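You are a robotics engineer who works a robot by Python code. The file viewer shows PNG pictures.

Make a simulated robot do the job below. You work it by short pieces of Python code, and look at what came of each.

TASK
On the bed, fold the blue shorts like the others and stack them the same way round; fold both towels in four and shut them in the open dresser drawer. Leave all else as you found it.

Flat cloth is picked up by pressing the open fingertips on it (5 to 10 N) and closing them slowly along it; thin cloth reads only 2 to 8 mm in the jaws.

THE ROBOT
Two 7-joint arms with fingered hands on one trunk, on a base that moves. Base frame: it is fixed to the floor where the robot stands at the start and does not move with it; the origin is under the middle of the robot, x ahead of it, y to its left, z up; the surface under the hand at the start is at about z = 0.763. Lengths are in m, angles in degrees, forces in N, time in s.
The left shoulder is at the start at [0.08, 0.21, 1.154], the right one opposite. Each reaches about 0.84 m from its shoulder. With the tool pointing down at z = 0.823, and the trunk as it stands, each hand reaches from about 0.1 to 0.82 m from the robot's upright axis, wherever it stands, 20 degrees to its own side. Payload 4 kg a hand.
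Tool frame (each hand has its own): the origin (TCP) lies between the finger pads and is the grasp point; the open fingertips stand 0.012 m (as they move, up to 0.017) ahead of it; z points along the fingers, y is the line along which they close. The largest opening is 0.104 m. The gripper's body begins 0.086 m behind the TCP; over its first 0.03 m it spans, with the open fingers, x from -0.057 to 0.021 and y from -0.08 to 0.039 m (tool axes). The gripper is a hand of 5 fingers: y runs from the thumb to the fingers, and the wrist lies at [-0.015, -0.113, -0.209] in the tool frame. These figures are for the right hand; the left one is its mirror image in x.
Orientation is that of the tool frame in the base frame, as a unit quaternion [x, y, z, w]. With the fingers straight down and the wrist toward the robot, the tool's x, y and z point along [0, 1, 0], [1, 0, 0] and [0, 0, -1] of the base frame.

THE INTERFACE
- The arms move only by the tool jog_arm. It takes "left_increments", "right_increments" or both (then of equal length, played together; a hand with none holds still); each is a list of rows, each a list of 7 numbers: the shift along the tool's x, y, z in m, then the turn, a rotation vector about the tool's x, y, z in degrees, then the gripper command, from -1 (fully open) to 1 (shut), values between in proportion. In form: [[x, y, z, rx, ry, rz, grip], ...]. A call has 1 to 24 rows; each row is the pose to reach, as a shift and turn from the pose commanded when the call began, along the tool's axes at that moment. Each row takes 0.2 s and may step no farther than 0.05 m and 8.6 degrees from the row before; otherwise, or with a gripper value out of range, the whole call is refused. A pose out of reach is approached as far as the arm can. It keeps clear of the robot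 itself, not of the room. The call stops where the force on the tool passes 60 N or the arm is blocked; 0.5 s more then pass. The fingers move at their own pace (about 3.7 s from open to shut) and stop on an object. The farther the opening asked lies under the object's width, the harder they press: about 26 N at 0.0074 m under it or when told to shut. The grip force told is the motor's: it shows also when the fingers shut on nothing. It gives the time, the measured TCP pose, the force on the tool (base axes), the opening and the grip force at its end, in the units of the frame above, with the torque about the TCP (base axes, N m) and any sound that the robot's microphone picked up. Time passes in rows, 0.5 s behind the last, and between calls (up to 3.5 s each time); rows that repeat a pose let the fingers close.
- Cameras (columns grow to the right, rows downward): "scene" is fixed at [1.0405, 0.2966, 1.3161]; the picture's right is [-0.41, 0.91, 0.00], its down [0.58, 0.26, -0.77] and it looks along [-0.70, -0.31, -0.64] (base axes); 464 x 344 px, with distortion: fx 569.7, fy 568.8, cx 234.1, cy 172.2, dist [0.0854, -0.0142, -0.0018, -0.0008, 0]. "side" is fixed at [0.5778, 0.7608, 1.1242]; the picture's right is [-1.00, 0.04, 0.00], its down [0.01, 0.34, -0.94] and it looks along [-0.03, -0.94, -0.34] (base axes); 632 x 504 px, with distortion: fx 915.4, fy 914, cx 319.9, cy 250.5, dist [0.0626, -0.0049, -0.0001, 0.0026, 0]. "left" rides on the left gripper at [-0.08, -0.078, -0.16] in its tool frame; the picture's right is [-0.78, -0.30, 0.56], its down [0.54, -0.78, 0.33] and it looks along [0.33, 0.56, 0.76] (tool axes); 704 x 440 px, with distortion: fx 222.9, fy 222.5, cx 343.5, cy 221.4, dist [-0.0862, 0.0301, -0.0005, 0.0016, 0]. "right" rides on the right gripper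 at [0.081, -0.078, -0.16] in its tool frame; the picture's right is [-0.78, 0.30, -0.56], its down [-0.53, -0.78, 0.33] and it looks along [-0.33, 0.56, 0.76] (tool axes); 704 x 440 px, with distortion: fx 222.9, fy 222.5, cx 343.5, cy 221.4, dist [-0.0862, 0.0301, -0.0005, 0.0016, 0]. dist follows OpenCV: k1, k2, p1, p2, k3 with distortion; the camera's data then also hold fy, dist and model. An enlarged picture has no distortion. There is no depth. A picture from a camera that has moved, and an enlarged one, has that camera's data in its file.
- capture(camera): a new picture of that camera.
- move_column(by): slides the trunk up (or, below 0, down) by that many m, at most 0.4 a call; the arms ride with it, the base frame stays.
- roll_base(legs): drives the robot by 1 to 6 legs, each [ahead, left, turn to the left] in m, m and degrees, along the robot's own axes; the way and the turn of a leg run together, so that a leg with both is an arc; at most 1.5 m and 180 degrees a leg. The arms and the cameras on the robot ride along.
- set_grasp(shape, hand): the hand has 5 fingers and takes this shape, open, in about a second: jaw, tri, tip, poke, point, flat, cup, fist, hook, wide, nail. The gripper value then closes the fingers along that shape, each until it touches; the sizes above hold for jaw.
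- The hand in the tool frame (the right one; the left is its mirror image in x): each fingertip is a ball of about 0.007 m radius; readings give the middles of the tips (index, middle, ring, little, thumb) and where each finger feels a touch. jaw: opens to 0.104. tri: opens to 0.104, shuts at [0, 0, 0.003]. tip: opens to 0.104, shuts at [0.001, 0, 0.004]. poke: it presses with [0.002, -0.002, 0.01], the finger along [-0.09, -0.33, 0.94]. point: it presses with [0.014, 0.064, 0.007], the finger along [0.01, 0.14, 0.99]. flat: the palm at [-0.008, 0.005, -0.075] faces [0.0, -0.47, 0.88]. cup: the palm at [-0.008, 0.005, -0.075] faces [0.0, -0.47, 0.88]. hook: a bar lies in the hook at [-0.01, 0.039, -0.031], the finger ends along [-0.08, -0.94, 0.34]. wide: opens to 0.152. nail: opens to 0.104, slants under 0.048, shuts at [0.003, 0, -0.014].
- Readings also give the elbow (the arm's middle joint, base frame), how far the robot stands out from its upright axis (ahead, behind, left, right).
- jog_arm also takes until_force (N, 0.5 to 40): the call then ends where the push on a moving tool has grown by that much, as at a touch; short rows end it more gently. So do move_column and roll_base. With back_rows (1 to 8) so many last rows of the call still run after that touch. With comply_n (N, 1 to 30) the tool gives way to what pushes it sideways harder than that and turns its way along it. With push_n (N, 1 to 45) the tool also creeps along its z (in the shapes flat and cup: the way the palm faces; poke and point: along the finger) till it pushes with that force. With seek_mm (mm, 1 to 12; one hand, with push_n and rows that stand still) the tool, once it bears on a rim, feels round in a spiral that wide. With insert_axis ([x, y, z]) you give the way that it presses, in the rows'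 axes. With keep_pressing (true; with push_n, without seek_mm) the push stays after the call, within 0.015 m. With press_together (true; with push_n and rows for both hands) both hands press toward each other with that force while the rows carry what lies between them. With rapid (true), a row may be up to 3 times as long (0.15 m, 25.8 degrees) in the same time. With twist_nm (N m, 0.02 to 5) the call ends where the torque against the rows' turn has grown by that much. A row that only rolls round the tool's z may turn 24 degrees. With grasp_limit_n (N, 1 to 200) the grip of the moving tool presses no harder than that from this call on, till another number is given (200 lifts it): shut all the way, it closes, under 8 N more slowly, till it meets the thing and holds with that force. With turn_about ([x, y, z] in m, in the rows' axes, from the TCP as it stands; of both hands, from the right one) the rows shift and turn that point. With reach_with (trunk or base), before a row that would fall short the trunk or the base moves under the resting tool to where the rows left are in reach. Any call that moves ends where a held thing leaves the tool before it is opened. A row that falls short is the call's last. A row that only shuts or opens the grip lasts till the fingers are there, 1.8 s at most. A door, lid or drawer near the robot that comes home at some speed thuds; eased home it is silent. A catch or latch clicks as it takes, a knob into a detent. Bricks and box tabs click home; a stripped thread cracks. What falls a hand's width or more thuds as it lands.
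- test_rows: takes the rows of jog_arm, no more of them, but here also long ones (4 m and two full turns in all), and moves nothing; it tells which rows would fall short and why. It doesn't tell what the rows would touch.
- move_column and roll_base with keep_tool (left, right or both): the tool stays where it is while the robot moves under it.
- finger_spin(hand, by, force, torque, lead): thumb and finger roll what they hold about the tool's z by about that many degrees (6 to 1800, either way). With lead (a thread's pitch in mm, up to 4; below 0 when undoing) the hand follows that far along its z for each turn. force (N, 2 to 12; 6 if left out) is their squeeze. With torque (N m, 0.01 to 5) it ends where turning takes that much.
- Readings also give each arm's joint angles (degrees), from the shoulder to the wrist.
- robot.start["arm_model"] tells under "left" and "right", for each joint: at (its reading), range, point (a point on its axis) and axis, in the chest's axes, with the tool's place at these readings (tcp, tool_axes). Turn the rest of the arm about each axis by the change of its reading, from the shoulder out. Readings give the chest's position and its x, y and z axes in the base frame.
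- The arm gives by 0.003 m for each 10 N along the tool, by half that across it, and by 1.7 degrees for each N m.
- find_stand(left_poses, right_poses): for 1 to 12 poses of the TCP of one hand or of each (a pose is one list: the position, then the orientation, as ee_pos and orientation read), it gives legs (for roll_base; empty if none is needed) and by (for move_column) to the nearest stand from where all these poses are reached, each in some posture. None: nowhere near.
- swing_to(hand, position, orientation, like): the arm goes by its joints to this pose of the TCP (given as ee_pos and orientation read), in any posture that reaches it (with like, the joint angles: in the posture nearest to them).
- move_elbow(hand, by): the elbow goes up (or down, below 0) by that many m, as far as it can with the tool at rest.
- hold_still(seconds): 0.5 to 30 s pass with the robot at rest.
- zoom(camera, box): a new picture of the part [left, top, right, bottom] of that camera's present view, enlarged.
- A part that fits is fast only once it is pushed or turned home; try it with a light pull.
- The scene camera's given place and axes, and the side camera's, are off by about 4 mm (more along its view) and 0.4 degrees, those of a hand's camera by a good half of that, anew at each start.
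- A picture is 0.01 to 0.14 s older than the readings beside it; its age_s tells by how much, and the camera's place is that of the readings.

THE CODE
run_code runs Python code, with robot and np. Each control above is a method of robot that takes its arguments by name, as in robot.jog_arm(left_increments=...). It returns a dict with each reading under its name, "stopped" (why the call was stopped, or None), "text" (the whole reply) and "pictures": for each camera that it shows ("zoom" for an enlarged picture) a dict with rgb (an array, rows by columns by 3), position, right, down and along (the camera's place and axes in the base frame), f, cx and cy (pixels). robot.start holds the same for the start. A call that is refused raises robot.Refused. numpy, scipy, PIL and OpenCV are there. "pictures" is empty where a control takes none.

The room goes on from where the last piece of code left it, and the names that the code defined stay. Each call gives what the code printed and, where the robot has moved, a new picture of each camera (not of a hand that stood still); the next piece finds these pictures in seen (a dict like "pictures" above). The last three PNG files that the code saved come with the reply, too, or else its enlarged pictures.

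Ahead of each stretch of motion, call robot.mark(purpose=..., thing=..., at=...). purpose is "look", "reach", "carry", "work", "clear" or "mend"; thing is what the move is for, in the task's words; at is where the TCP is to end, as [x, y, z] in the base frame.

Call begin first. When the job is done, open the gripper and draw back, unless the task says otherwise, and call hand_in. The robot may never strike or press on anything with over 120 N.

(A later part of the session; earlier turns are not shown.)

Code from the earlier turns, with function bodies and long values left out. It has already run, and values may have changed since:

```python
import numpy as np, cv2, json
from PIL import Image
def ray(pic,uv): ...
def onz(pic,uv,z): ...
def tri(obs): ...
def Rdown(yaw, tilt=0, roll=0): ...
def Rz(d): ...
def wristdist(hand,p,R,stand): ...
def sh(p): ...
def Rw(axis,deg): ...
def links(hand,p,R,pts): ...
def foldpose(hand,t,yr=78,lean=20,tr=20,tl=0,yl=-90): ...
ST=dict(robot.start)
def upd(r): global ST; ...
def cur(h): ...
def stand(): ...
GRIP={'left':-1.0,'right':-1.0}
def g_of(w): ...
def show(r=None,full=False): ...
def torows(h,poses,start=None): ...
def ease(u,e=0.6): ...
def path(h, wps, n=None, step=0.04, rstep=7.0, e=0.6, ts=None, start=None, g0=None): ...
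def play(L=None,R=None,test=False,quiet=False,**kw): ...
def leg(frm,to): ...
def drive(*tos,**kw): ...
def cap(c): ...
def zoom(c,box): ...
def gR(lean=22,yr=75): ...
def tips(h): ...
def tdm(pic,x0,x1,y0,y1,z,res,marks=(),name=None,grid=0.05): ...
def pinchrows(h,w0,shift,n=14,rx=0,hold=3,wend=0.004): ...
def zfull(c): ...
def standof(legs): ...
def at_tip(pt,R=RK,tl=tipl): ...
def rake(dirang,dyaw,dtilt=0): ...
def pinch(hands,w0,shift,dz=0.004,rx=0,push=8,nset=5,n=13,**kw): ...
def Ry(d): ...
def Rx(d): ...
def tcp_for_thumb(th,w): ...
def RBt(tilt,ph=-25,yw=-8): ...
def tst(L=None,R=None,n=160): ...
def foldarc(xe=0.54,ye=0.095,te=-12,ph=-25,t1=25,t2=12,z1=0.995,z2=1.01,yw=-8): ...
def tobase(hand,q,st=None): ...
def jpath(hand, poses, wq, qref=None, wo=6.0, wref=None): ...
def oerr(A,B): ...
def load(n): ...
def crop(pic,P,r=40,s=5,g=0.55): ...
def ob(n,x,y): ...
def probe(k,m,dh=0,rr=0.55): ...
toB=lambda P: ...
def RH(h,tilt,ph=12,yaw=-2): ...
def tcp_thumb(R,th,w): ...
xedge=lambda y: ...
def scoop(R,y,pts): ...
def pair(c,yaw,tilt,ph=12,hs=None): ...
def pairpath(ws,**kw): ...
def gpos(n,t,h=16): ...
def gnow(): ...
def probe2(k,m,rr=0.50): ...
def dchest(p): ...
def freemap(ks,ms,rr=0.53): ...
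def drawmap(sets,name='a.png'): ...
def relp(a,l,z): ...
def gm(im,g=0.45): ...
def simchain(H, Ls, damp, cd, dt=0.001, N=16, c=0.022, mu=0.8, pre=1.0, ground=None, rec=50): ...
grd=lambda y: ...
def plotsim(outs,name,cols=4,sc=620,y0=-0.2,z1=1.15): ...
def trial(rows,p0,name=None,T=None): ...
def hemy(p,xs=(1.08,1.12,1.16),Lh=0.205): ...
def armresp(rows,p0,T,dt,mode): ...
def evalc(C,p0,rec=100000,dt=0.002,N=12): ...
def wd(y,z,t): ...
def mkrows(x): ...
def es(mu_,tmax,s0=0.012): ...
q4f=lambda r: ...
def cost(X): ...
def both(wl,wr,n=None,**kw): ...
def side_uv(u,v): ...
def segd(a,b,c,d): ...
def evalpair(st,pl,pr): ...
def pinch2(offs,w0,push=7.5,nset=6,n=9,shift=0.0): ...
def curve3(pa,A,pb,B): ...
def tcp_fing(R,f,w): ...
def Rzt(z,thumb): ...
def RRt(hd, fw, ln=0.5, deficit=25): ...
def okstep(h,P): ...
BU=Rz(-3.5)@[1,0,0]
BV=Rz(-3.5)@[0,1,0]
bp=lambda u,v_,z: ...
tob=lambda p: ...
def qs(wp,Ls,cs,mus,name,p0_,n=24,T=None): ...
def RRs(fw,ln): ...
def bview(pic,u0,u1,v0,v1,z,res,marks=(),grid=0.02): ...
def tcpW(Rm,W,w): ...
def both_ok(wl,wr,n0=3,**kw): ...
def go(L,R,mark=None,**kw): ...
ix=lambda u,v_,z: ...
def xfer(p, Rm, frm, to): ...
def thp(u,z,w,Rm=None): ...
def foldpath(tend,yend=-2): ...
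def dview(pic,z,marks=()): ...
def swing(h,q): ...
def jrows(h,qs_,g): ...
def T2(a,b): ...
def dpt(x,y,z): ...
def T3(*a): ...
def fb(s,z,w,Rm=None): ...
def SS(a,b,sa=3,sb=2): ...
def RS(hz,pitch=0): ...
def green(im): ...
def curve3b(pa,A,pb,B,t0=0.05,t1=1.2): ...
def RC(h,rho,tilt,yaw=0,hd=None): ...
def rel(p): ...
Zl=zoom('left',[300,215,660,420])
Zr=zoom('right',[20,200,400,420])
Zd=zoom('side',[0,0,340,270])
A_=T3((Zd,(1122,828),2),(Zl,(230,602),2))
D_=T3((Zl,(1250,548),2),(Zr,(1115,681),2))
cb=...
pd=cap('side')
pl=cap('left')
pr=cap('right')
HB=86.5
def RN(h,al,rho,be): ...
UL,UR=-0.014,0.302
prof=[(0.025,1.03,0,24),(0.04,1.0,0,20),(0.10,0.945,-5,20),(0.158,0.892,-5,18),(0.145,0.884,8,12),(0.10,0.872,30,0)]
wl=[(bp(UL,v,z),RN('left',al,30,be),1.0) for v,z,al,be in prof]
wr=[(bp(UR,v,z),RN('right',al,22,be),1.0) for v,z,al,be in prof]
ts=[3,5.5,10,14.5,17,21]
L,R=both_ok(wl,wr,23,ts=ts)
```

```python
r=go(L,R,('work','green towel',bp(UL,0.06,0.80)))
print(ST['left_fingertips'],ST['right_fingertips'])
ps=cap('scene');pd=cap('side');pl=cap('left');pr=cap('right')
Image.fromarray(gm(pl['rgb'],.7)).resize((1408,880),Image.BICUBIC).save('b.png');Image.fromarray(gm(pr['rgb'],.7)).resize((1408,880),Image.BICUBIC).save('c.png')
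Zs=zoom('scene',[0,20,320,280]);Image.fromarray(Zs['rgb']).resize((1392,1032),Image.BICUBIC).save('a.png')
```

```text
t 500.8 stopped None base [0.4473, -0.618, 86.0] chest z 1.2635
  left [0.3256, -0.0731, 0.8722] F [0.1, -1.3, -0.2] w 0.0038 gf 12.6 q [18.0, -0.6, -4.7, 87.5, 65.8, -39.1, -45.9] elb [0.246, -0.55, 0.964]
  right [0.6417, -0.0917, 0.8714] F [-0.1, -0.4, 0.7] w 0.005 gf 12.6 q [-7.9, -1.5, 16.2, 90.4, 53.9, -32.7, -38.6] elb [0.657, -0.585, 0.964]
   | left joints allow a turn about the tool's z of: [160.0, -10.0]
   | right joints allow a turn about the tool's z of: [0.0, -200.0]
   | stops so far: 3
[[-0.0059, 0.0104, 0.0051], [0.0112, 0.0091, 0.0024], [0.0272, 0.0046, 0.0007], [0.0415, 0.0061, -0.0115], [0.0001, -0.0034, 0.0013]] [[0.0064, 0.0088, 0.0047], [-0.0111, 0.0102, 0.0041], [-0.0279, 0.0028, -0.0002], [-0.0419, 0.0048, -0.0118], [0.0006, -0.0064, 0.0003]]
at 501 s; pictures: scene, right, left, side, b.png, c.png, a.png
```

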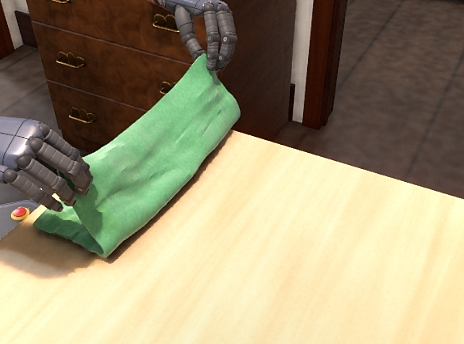

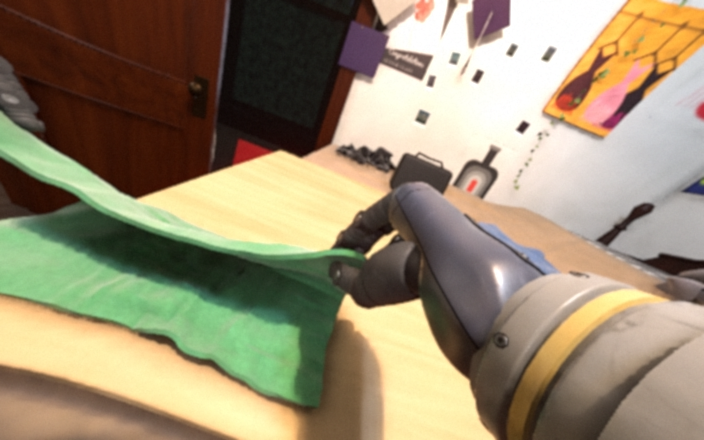

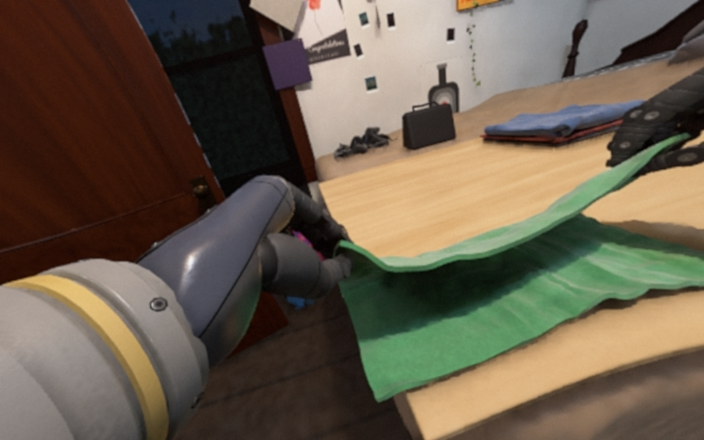

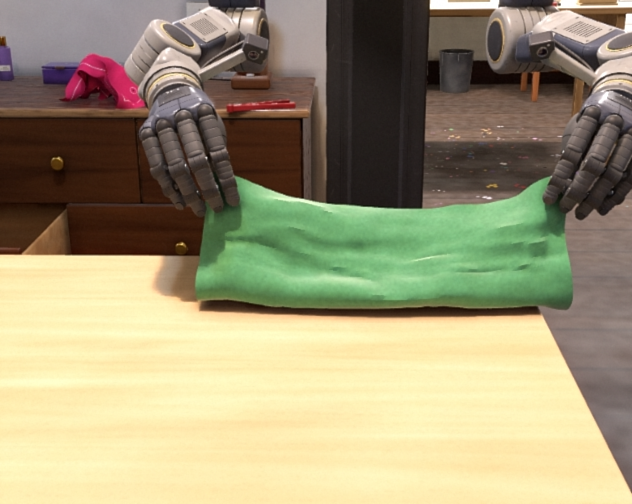

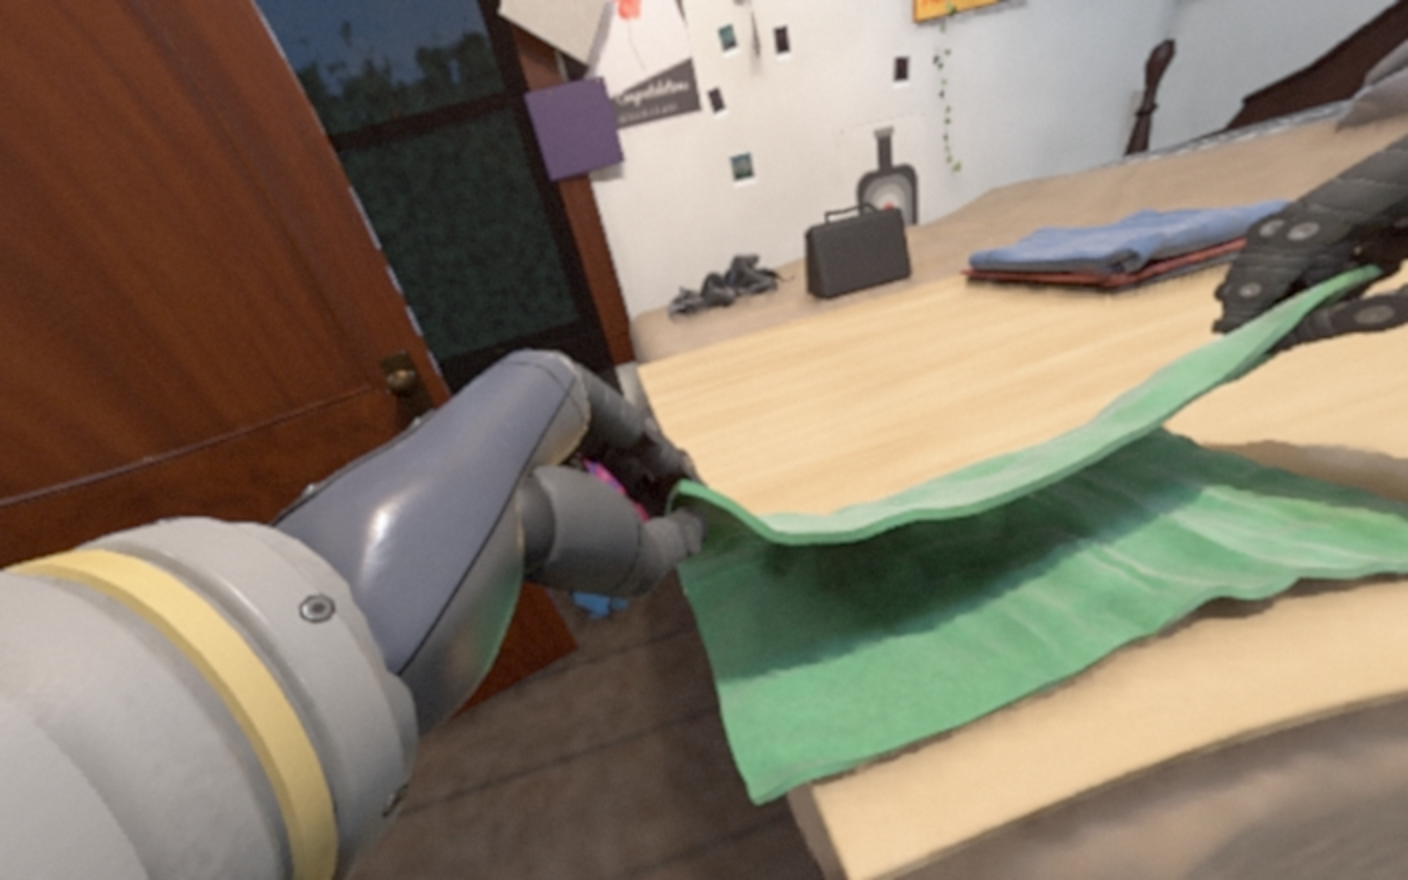

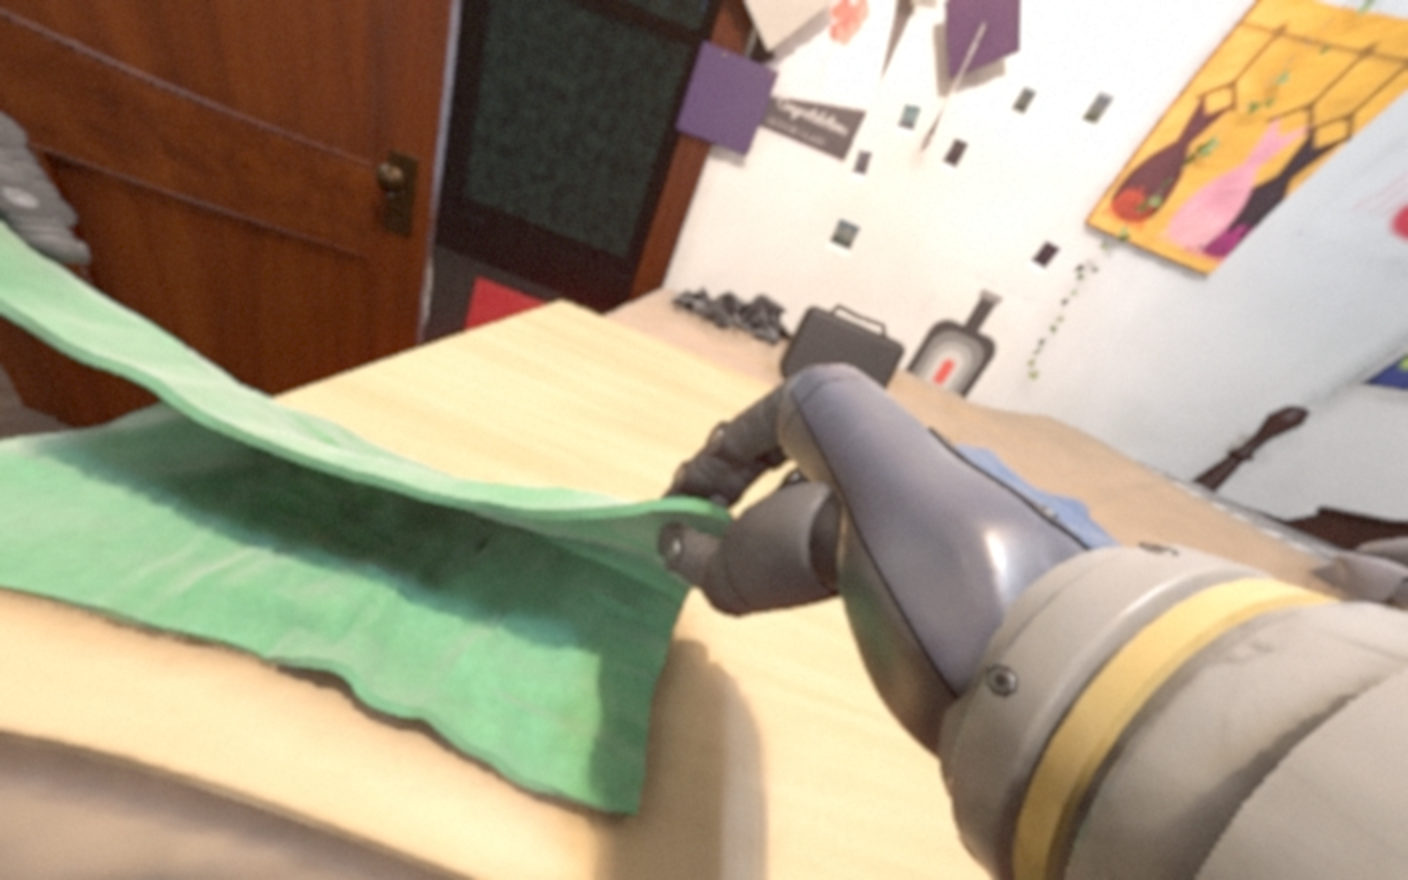

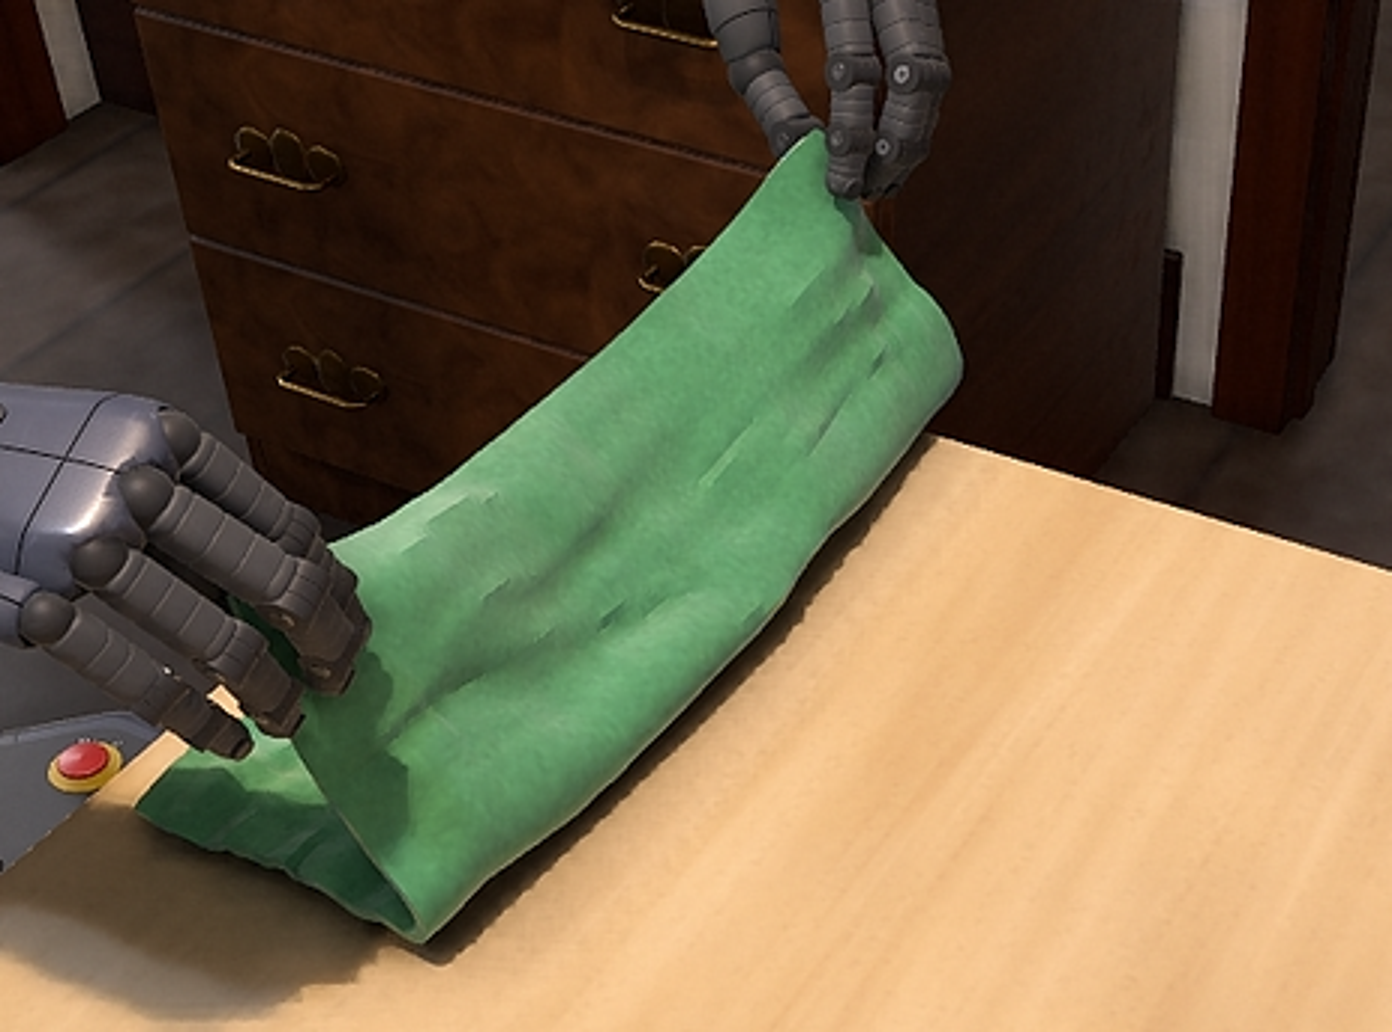

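```python
def OB(p,uvs,z,s=2): return [tob(x).tolist() for x in onz(p,(np.array(uvs)+.5)/s-.5,z)]
print('L low',OB(pl,[(755,800),(810,779),(900,750),(1050,682),(1150,635),(1300,578)],0.780))
print('L board',OB(pl,[(812,785),(845,875),(940,878),(1200,745)],0.775))
print('R low',OB(pr,[(0,586),(150,625),(330,670),(480,760),(560,795),(637,813)],0.780))
print('R board',OB(pr,[(0,730),(200,785),(420,875)],0.775))
print('scene D',OB(Zs,[(137,808),(425,943)],0.781,3))
print('A',tob(tri([(pl,(377,400)),(pd,(0,0))])[0]) if 0 else '')
# top edge
El=np.array([(683,487),(720,510),(770,540),(850,542),(950,515),(1050,480),(1150,428),(1250,360),(1340,290),(1378,270)])/2
Er=np.array([(0,300),(80,350),(200,420),(330,470),(450,500),(560,518),(640,510),(700,506),(730,517)])/2
Ed=np.array([(235,175),(270,190),(300,199),(340,204),(400,209),(450,207),(490,203),(520,193),(540,179),(549,176)])
print([tob(c[:3]).tolist() for c in curve3b(pl,El,pd,Ed,0.1,0.5)])
print([tob(c[:3]).tolist() for c in curve3b(pr,Er,pd,Ed,0.1,0.5)])
print('tip L',tob(T3((pl,(683,487),2),(Zs,(817,128),3))[0]),'tip R',tob(T3((pl,(1378,270),2),(pr,(733,518),2))[0]))
print(tob(cur('left')[0]),tob(cur('right')[0]))
```

```text
L low [[-0.026, 0.034, 0.78], [-0.002, 0.034, 0.78], [0.038, 0.032, 0.78], [0.112, 0.034, 0.78], [0.167, 0.036, 0.78], [0.247, 0.038, 0.78]]
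L board [[-0.001, 0.034, 0.775], [-0.003, 0.004, 0.775], [0.027, -0.006, 0.775], [0.14, 0.001, 0.775]]
R low [[0.073, 0.03, 0.78], [0.122, 0.031, 0.78], [0.191, 0.039, 0.78], [0.264, 0.029, 0.78], [0.298, 0.028, 0.78], [0.33, 0.032, 0.78]]
R board [[0.125, -0.0, 0.775], [0.185, -0.002, 0.775], [0.263, -0.005, 0.775]]
scene D [[0.318, 0.026, 0.781], [0.322, 0.147, 0.781]]
A 
[[-0.015, 0.096, 0.895], [-0.004, 0.083, 0.888], [0.01, 0.075, 0.874], [0.043, 0.073, 0.86], [0.09, 0.073, 0.855], [0.141, 0.073, 0.854], [0.198, 0.075, 0.86], [0.256, 0.082, 0.874], [0.293, 0.085, 0.895], [0.297, 0.081, 0.902]]
[[0.028, 0.078, 0.867], [0.056, 0.075, 0.859], [0.109, 0.069, 0.853], [0.166, 0.069, 0.855], [0.216, 0.072, 0.861], [0.259, 0.075, 0.872], [0.286, 0.08, 0.886], [0.306, 0.085, 0.894], [0.318, 0.08, 0.898]]
tip L [-0.014  0.099  0.893] tip R [0.321 0.09  0.894]
[-0.014  0.1    0.872] [0.303 0.101 0.871]
at 501 s; pictures: none, as the robot has not moved
```

```python
UL,UR=-0.016,0.303
prof=[(0.076,0.843,42,-6),(0.060,0.802,54,-12)]
wl=[(bp(UL,v,z),RN('left',al,30,be),1.0) for v,z,al,be in prof];wr=[(bp(UR,v,z),RN('right',al,22,be),1.0) for v,z,al,be in prof]
L,R=both_ok(wl,wr,8,ts=[1,2.2])
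r=go(L,R,('work','green towel'))
ps=cap('scene');pd=cap('side');pl=cap('left');pr=cap('right')
Zl=zoom('left',[280,200,560,380]);Zr=zoom('right',[140,200,420,380])
Image.fromarray(gm(Zl['rgb'],.7)).resize((1408,884),Image.BICUBIC).save('b.png');Image.fromarray(gm(Zr['rgb'],.7)).resize((1408,884),Image.BICUBIC).save('c.png')
Zs=zoom('scene',[0,50,300,280]);Image.fromarray(Zs['rgb']).resize((1392,1032),Image.BICUBIC).save('a.png')
```

```text
t 502.9 stopped None base [0.4473, -0.618, 86.0] chest z 1.2635
  left [0.3202, -0.1131, 0.8021] F [-0.5, -0.7, 0.9] w 0.0038 gf 13.1 q [21.8, -4.8, -2.3, 70.3, 103.8, -47.7, -100.4] elb [0.255, -0.57, 0.966]
  right [0.6384, -0.1332, 0.8031] F [0.2, 0.5, 1.8] w 0.005 gf 12.9 q [-3.5, -8.6, 13.0, 75.2, 113.2, -32.9, -107.0] elb [0.656, -0.621, 0.97]
   | left joints allow a turn about the tool's z of: [130.0, -30.0]
   | right joints allow a turn about the tool's z of: [130.0, -140.0]
   | stops so far: 3
at 503 s; pictures: scene, right, left, side, b.png, c.png, a.png
```

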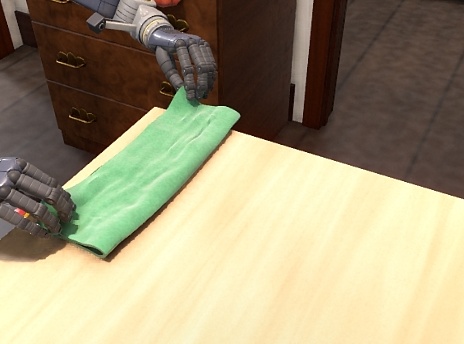

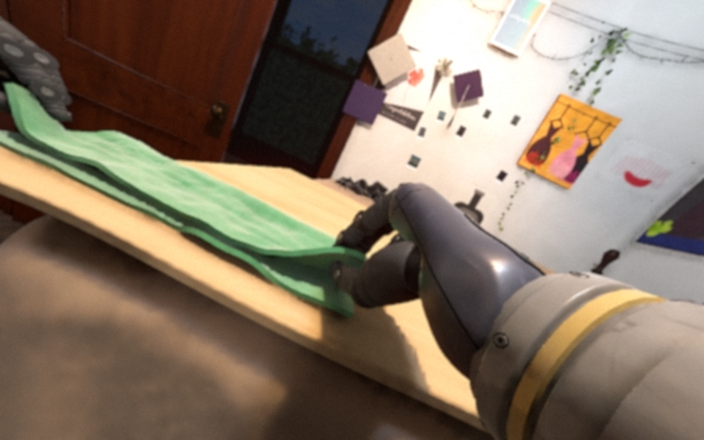

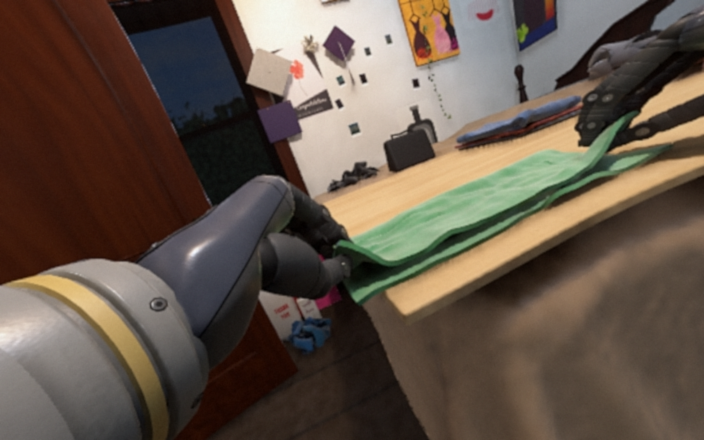

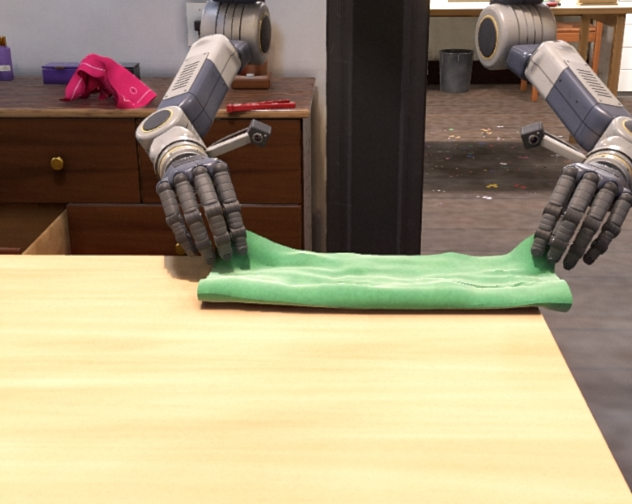

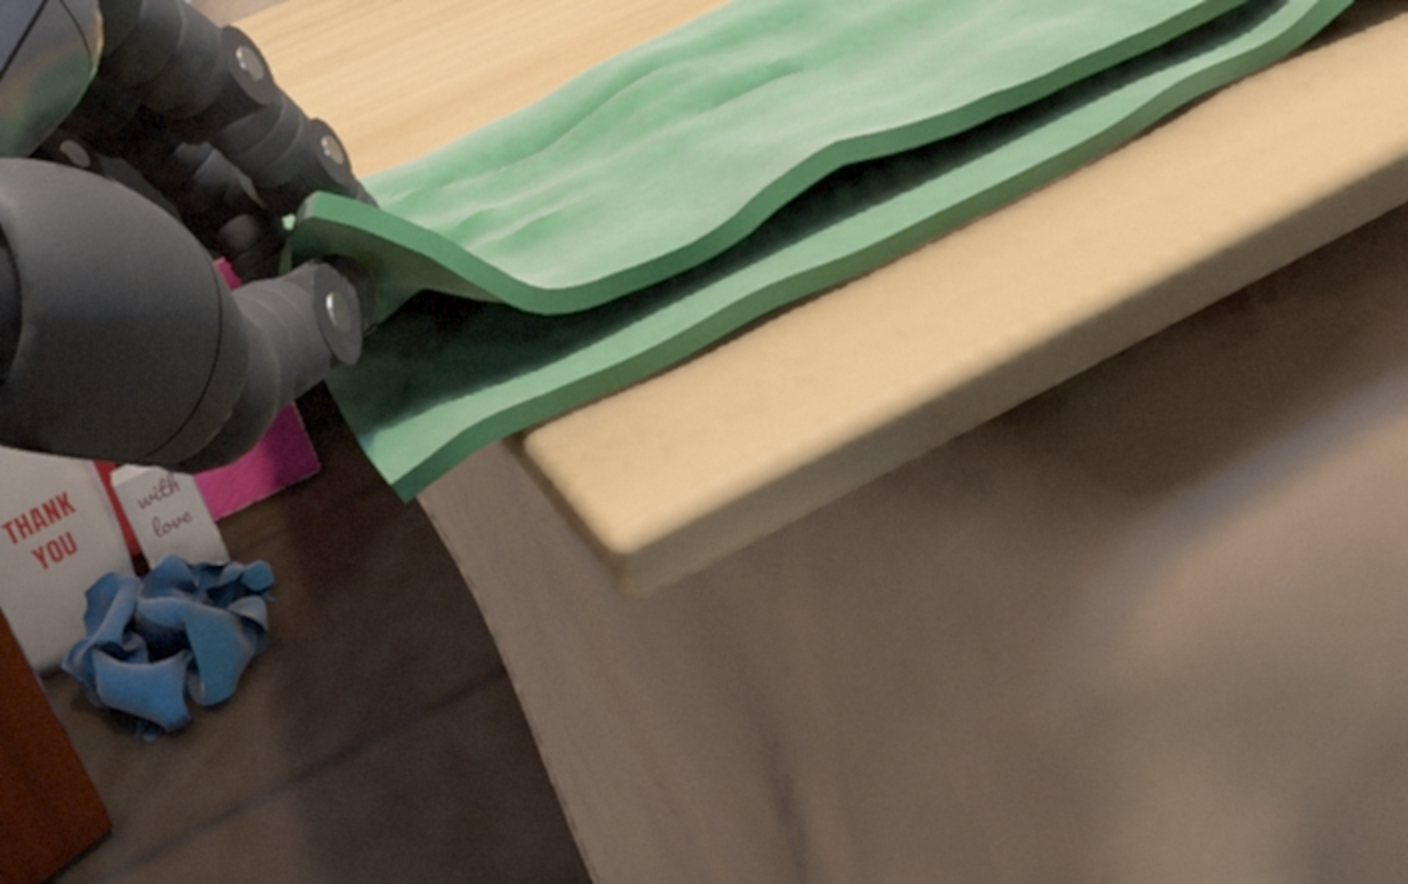

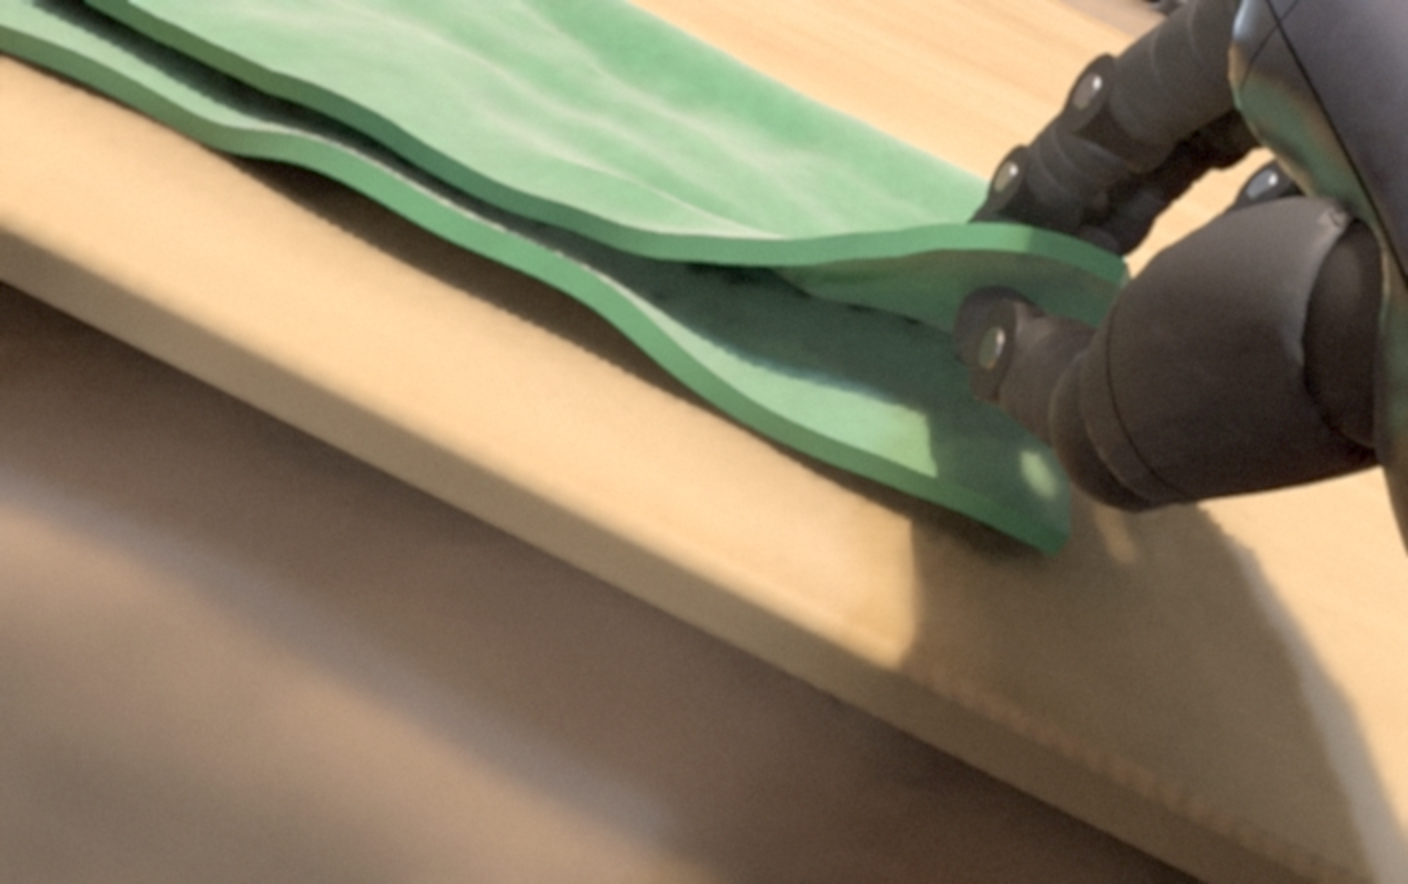

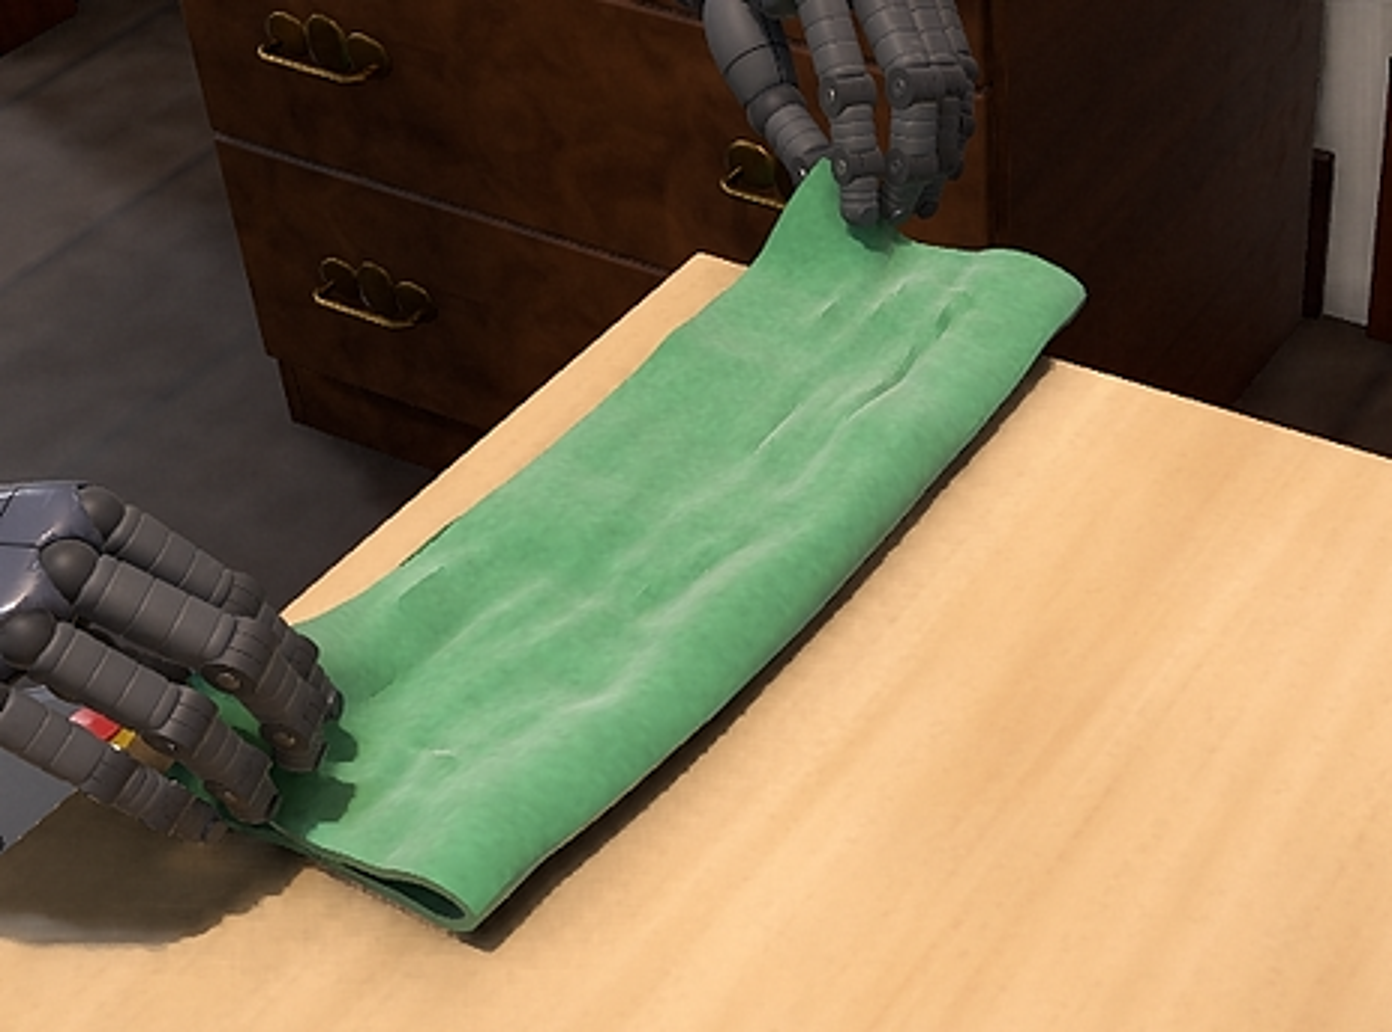

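```python
Et=np.array([(0,0),(90,0),(250,70),(330,95),(520,195),(650,235)])/2
print(tob(T3((pl,(548,198),1),(pr,(182,227),1))[0]))
print([tob(c[:3]).tolist() for c in curve3b(Zl,np.array([(550,290),(700,240),(840,143),(1000,88),(1190,2)])/2,Zs,np.array([(795,190),(745,275),(670,335),(625,385),(540,455),(450,525),(390,575),(330,612)])/3,0.1,0.5)])
W={}
for h,sg,rho in (('left',-1,30),('right',1,22)):
    p,Rm=cur(h);T0=p+Rm@np.array([0,-0.009,0.003]);w=[]
    for dv,du,dz,wd,al,be in [(0.008,0.003,0.0,0.016,54,-12),(0.026,0.012,-0.001,0.024,52,-12),(0.05,0.022,0.008,0.028,46,-10),(0.065,0.03,0.075,0.03,30,-2)]:
        Rn=RN(h,al,rho*(1 if al>40 else 0.7),be);w.append((tcp_thumb(Rn,T0-BV*dv+BU*sg*du+[0,0,dz],wd),Rn,g_of(wd)))
    W[h]=w
GRIP['left']=GRIP['right']=g_of(0.006)
L,R=both_ok(W['left'],W['right'],14,ts=[3.5,6.5,9.5,14],e=0.15)
r=go(L,R,('clear','green towel'))
ps=cap('scene');pd=cap('side');pl=cap('left');pr=cap('right')
Zs=zoom('scene',[0,50,300,280]);Image.fromarray(Zs['rgb']).resize((1392,1032),Image.BICUBIC).save('a.png')
Image.fromarray(bview(Zs,-0.06,0.38,-0.02,0.2,0.785,0.0004)).save('b.png')
Image.fromarray(gm(pl['rgb'],.7)).resize((1408,880),Image.BICUBIC).save('c.png')
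```

```text
[0.177 0.032 0.786]
[[0.015, 0.043, 0.795], [0.044, 0.043, 0.791], [0.078, 0.046, 0.796], [0.114, 0.045, 0.792], [0.158, 0.043, 0.793]]
t 506.2 stopped None base [0.4473, -0.618, 86.0] chest z 1.2632
  left [0.2868, -0.1632, 0.8818] F [-0.7, -1.3, 0.9] w 0.0288 gf 0.1 q [20.7, -18.0, 0.8, 106.5, 59.2, -43.2, -47.5] elb [0.274, -0.634, 0.9841]
  right [0.6657, -0.1863, 0.8824] F [0.4, -1.2, 0.2] w 0.0301 gf 0.0 q [-7.3, -19.8, 16.6, 108.5, 48.0, -31.9, -32.7] elb [0.662, -0.677, 0.988]
   | left joints allow a turn about the tool's z of: [300.0, -20.0]
   | right joints allow a turn about the tool's z of: [150.0, -300.0]
   | stops so far: 3
at 506 s; pictures: scene, right, left, side, a.png, b.png, c.png
```

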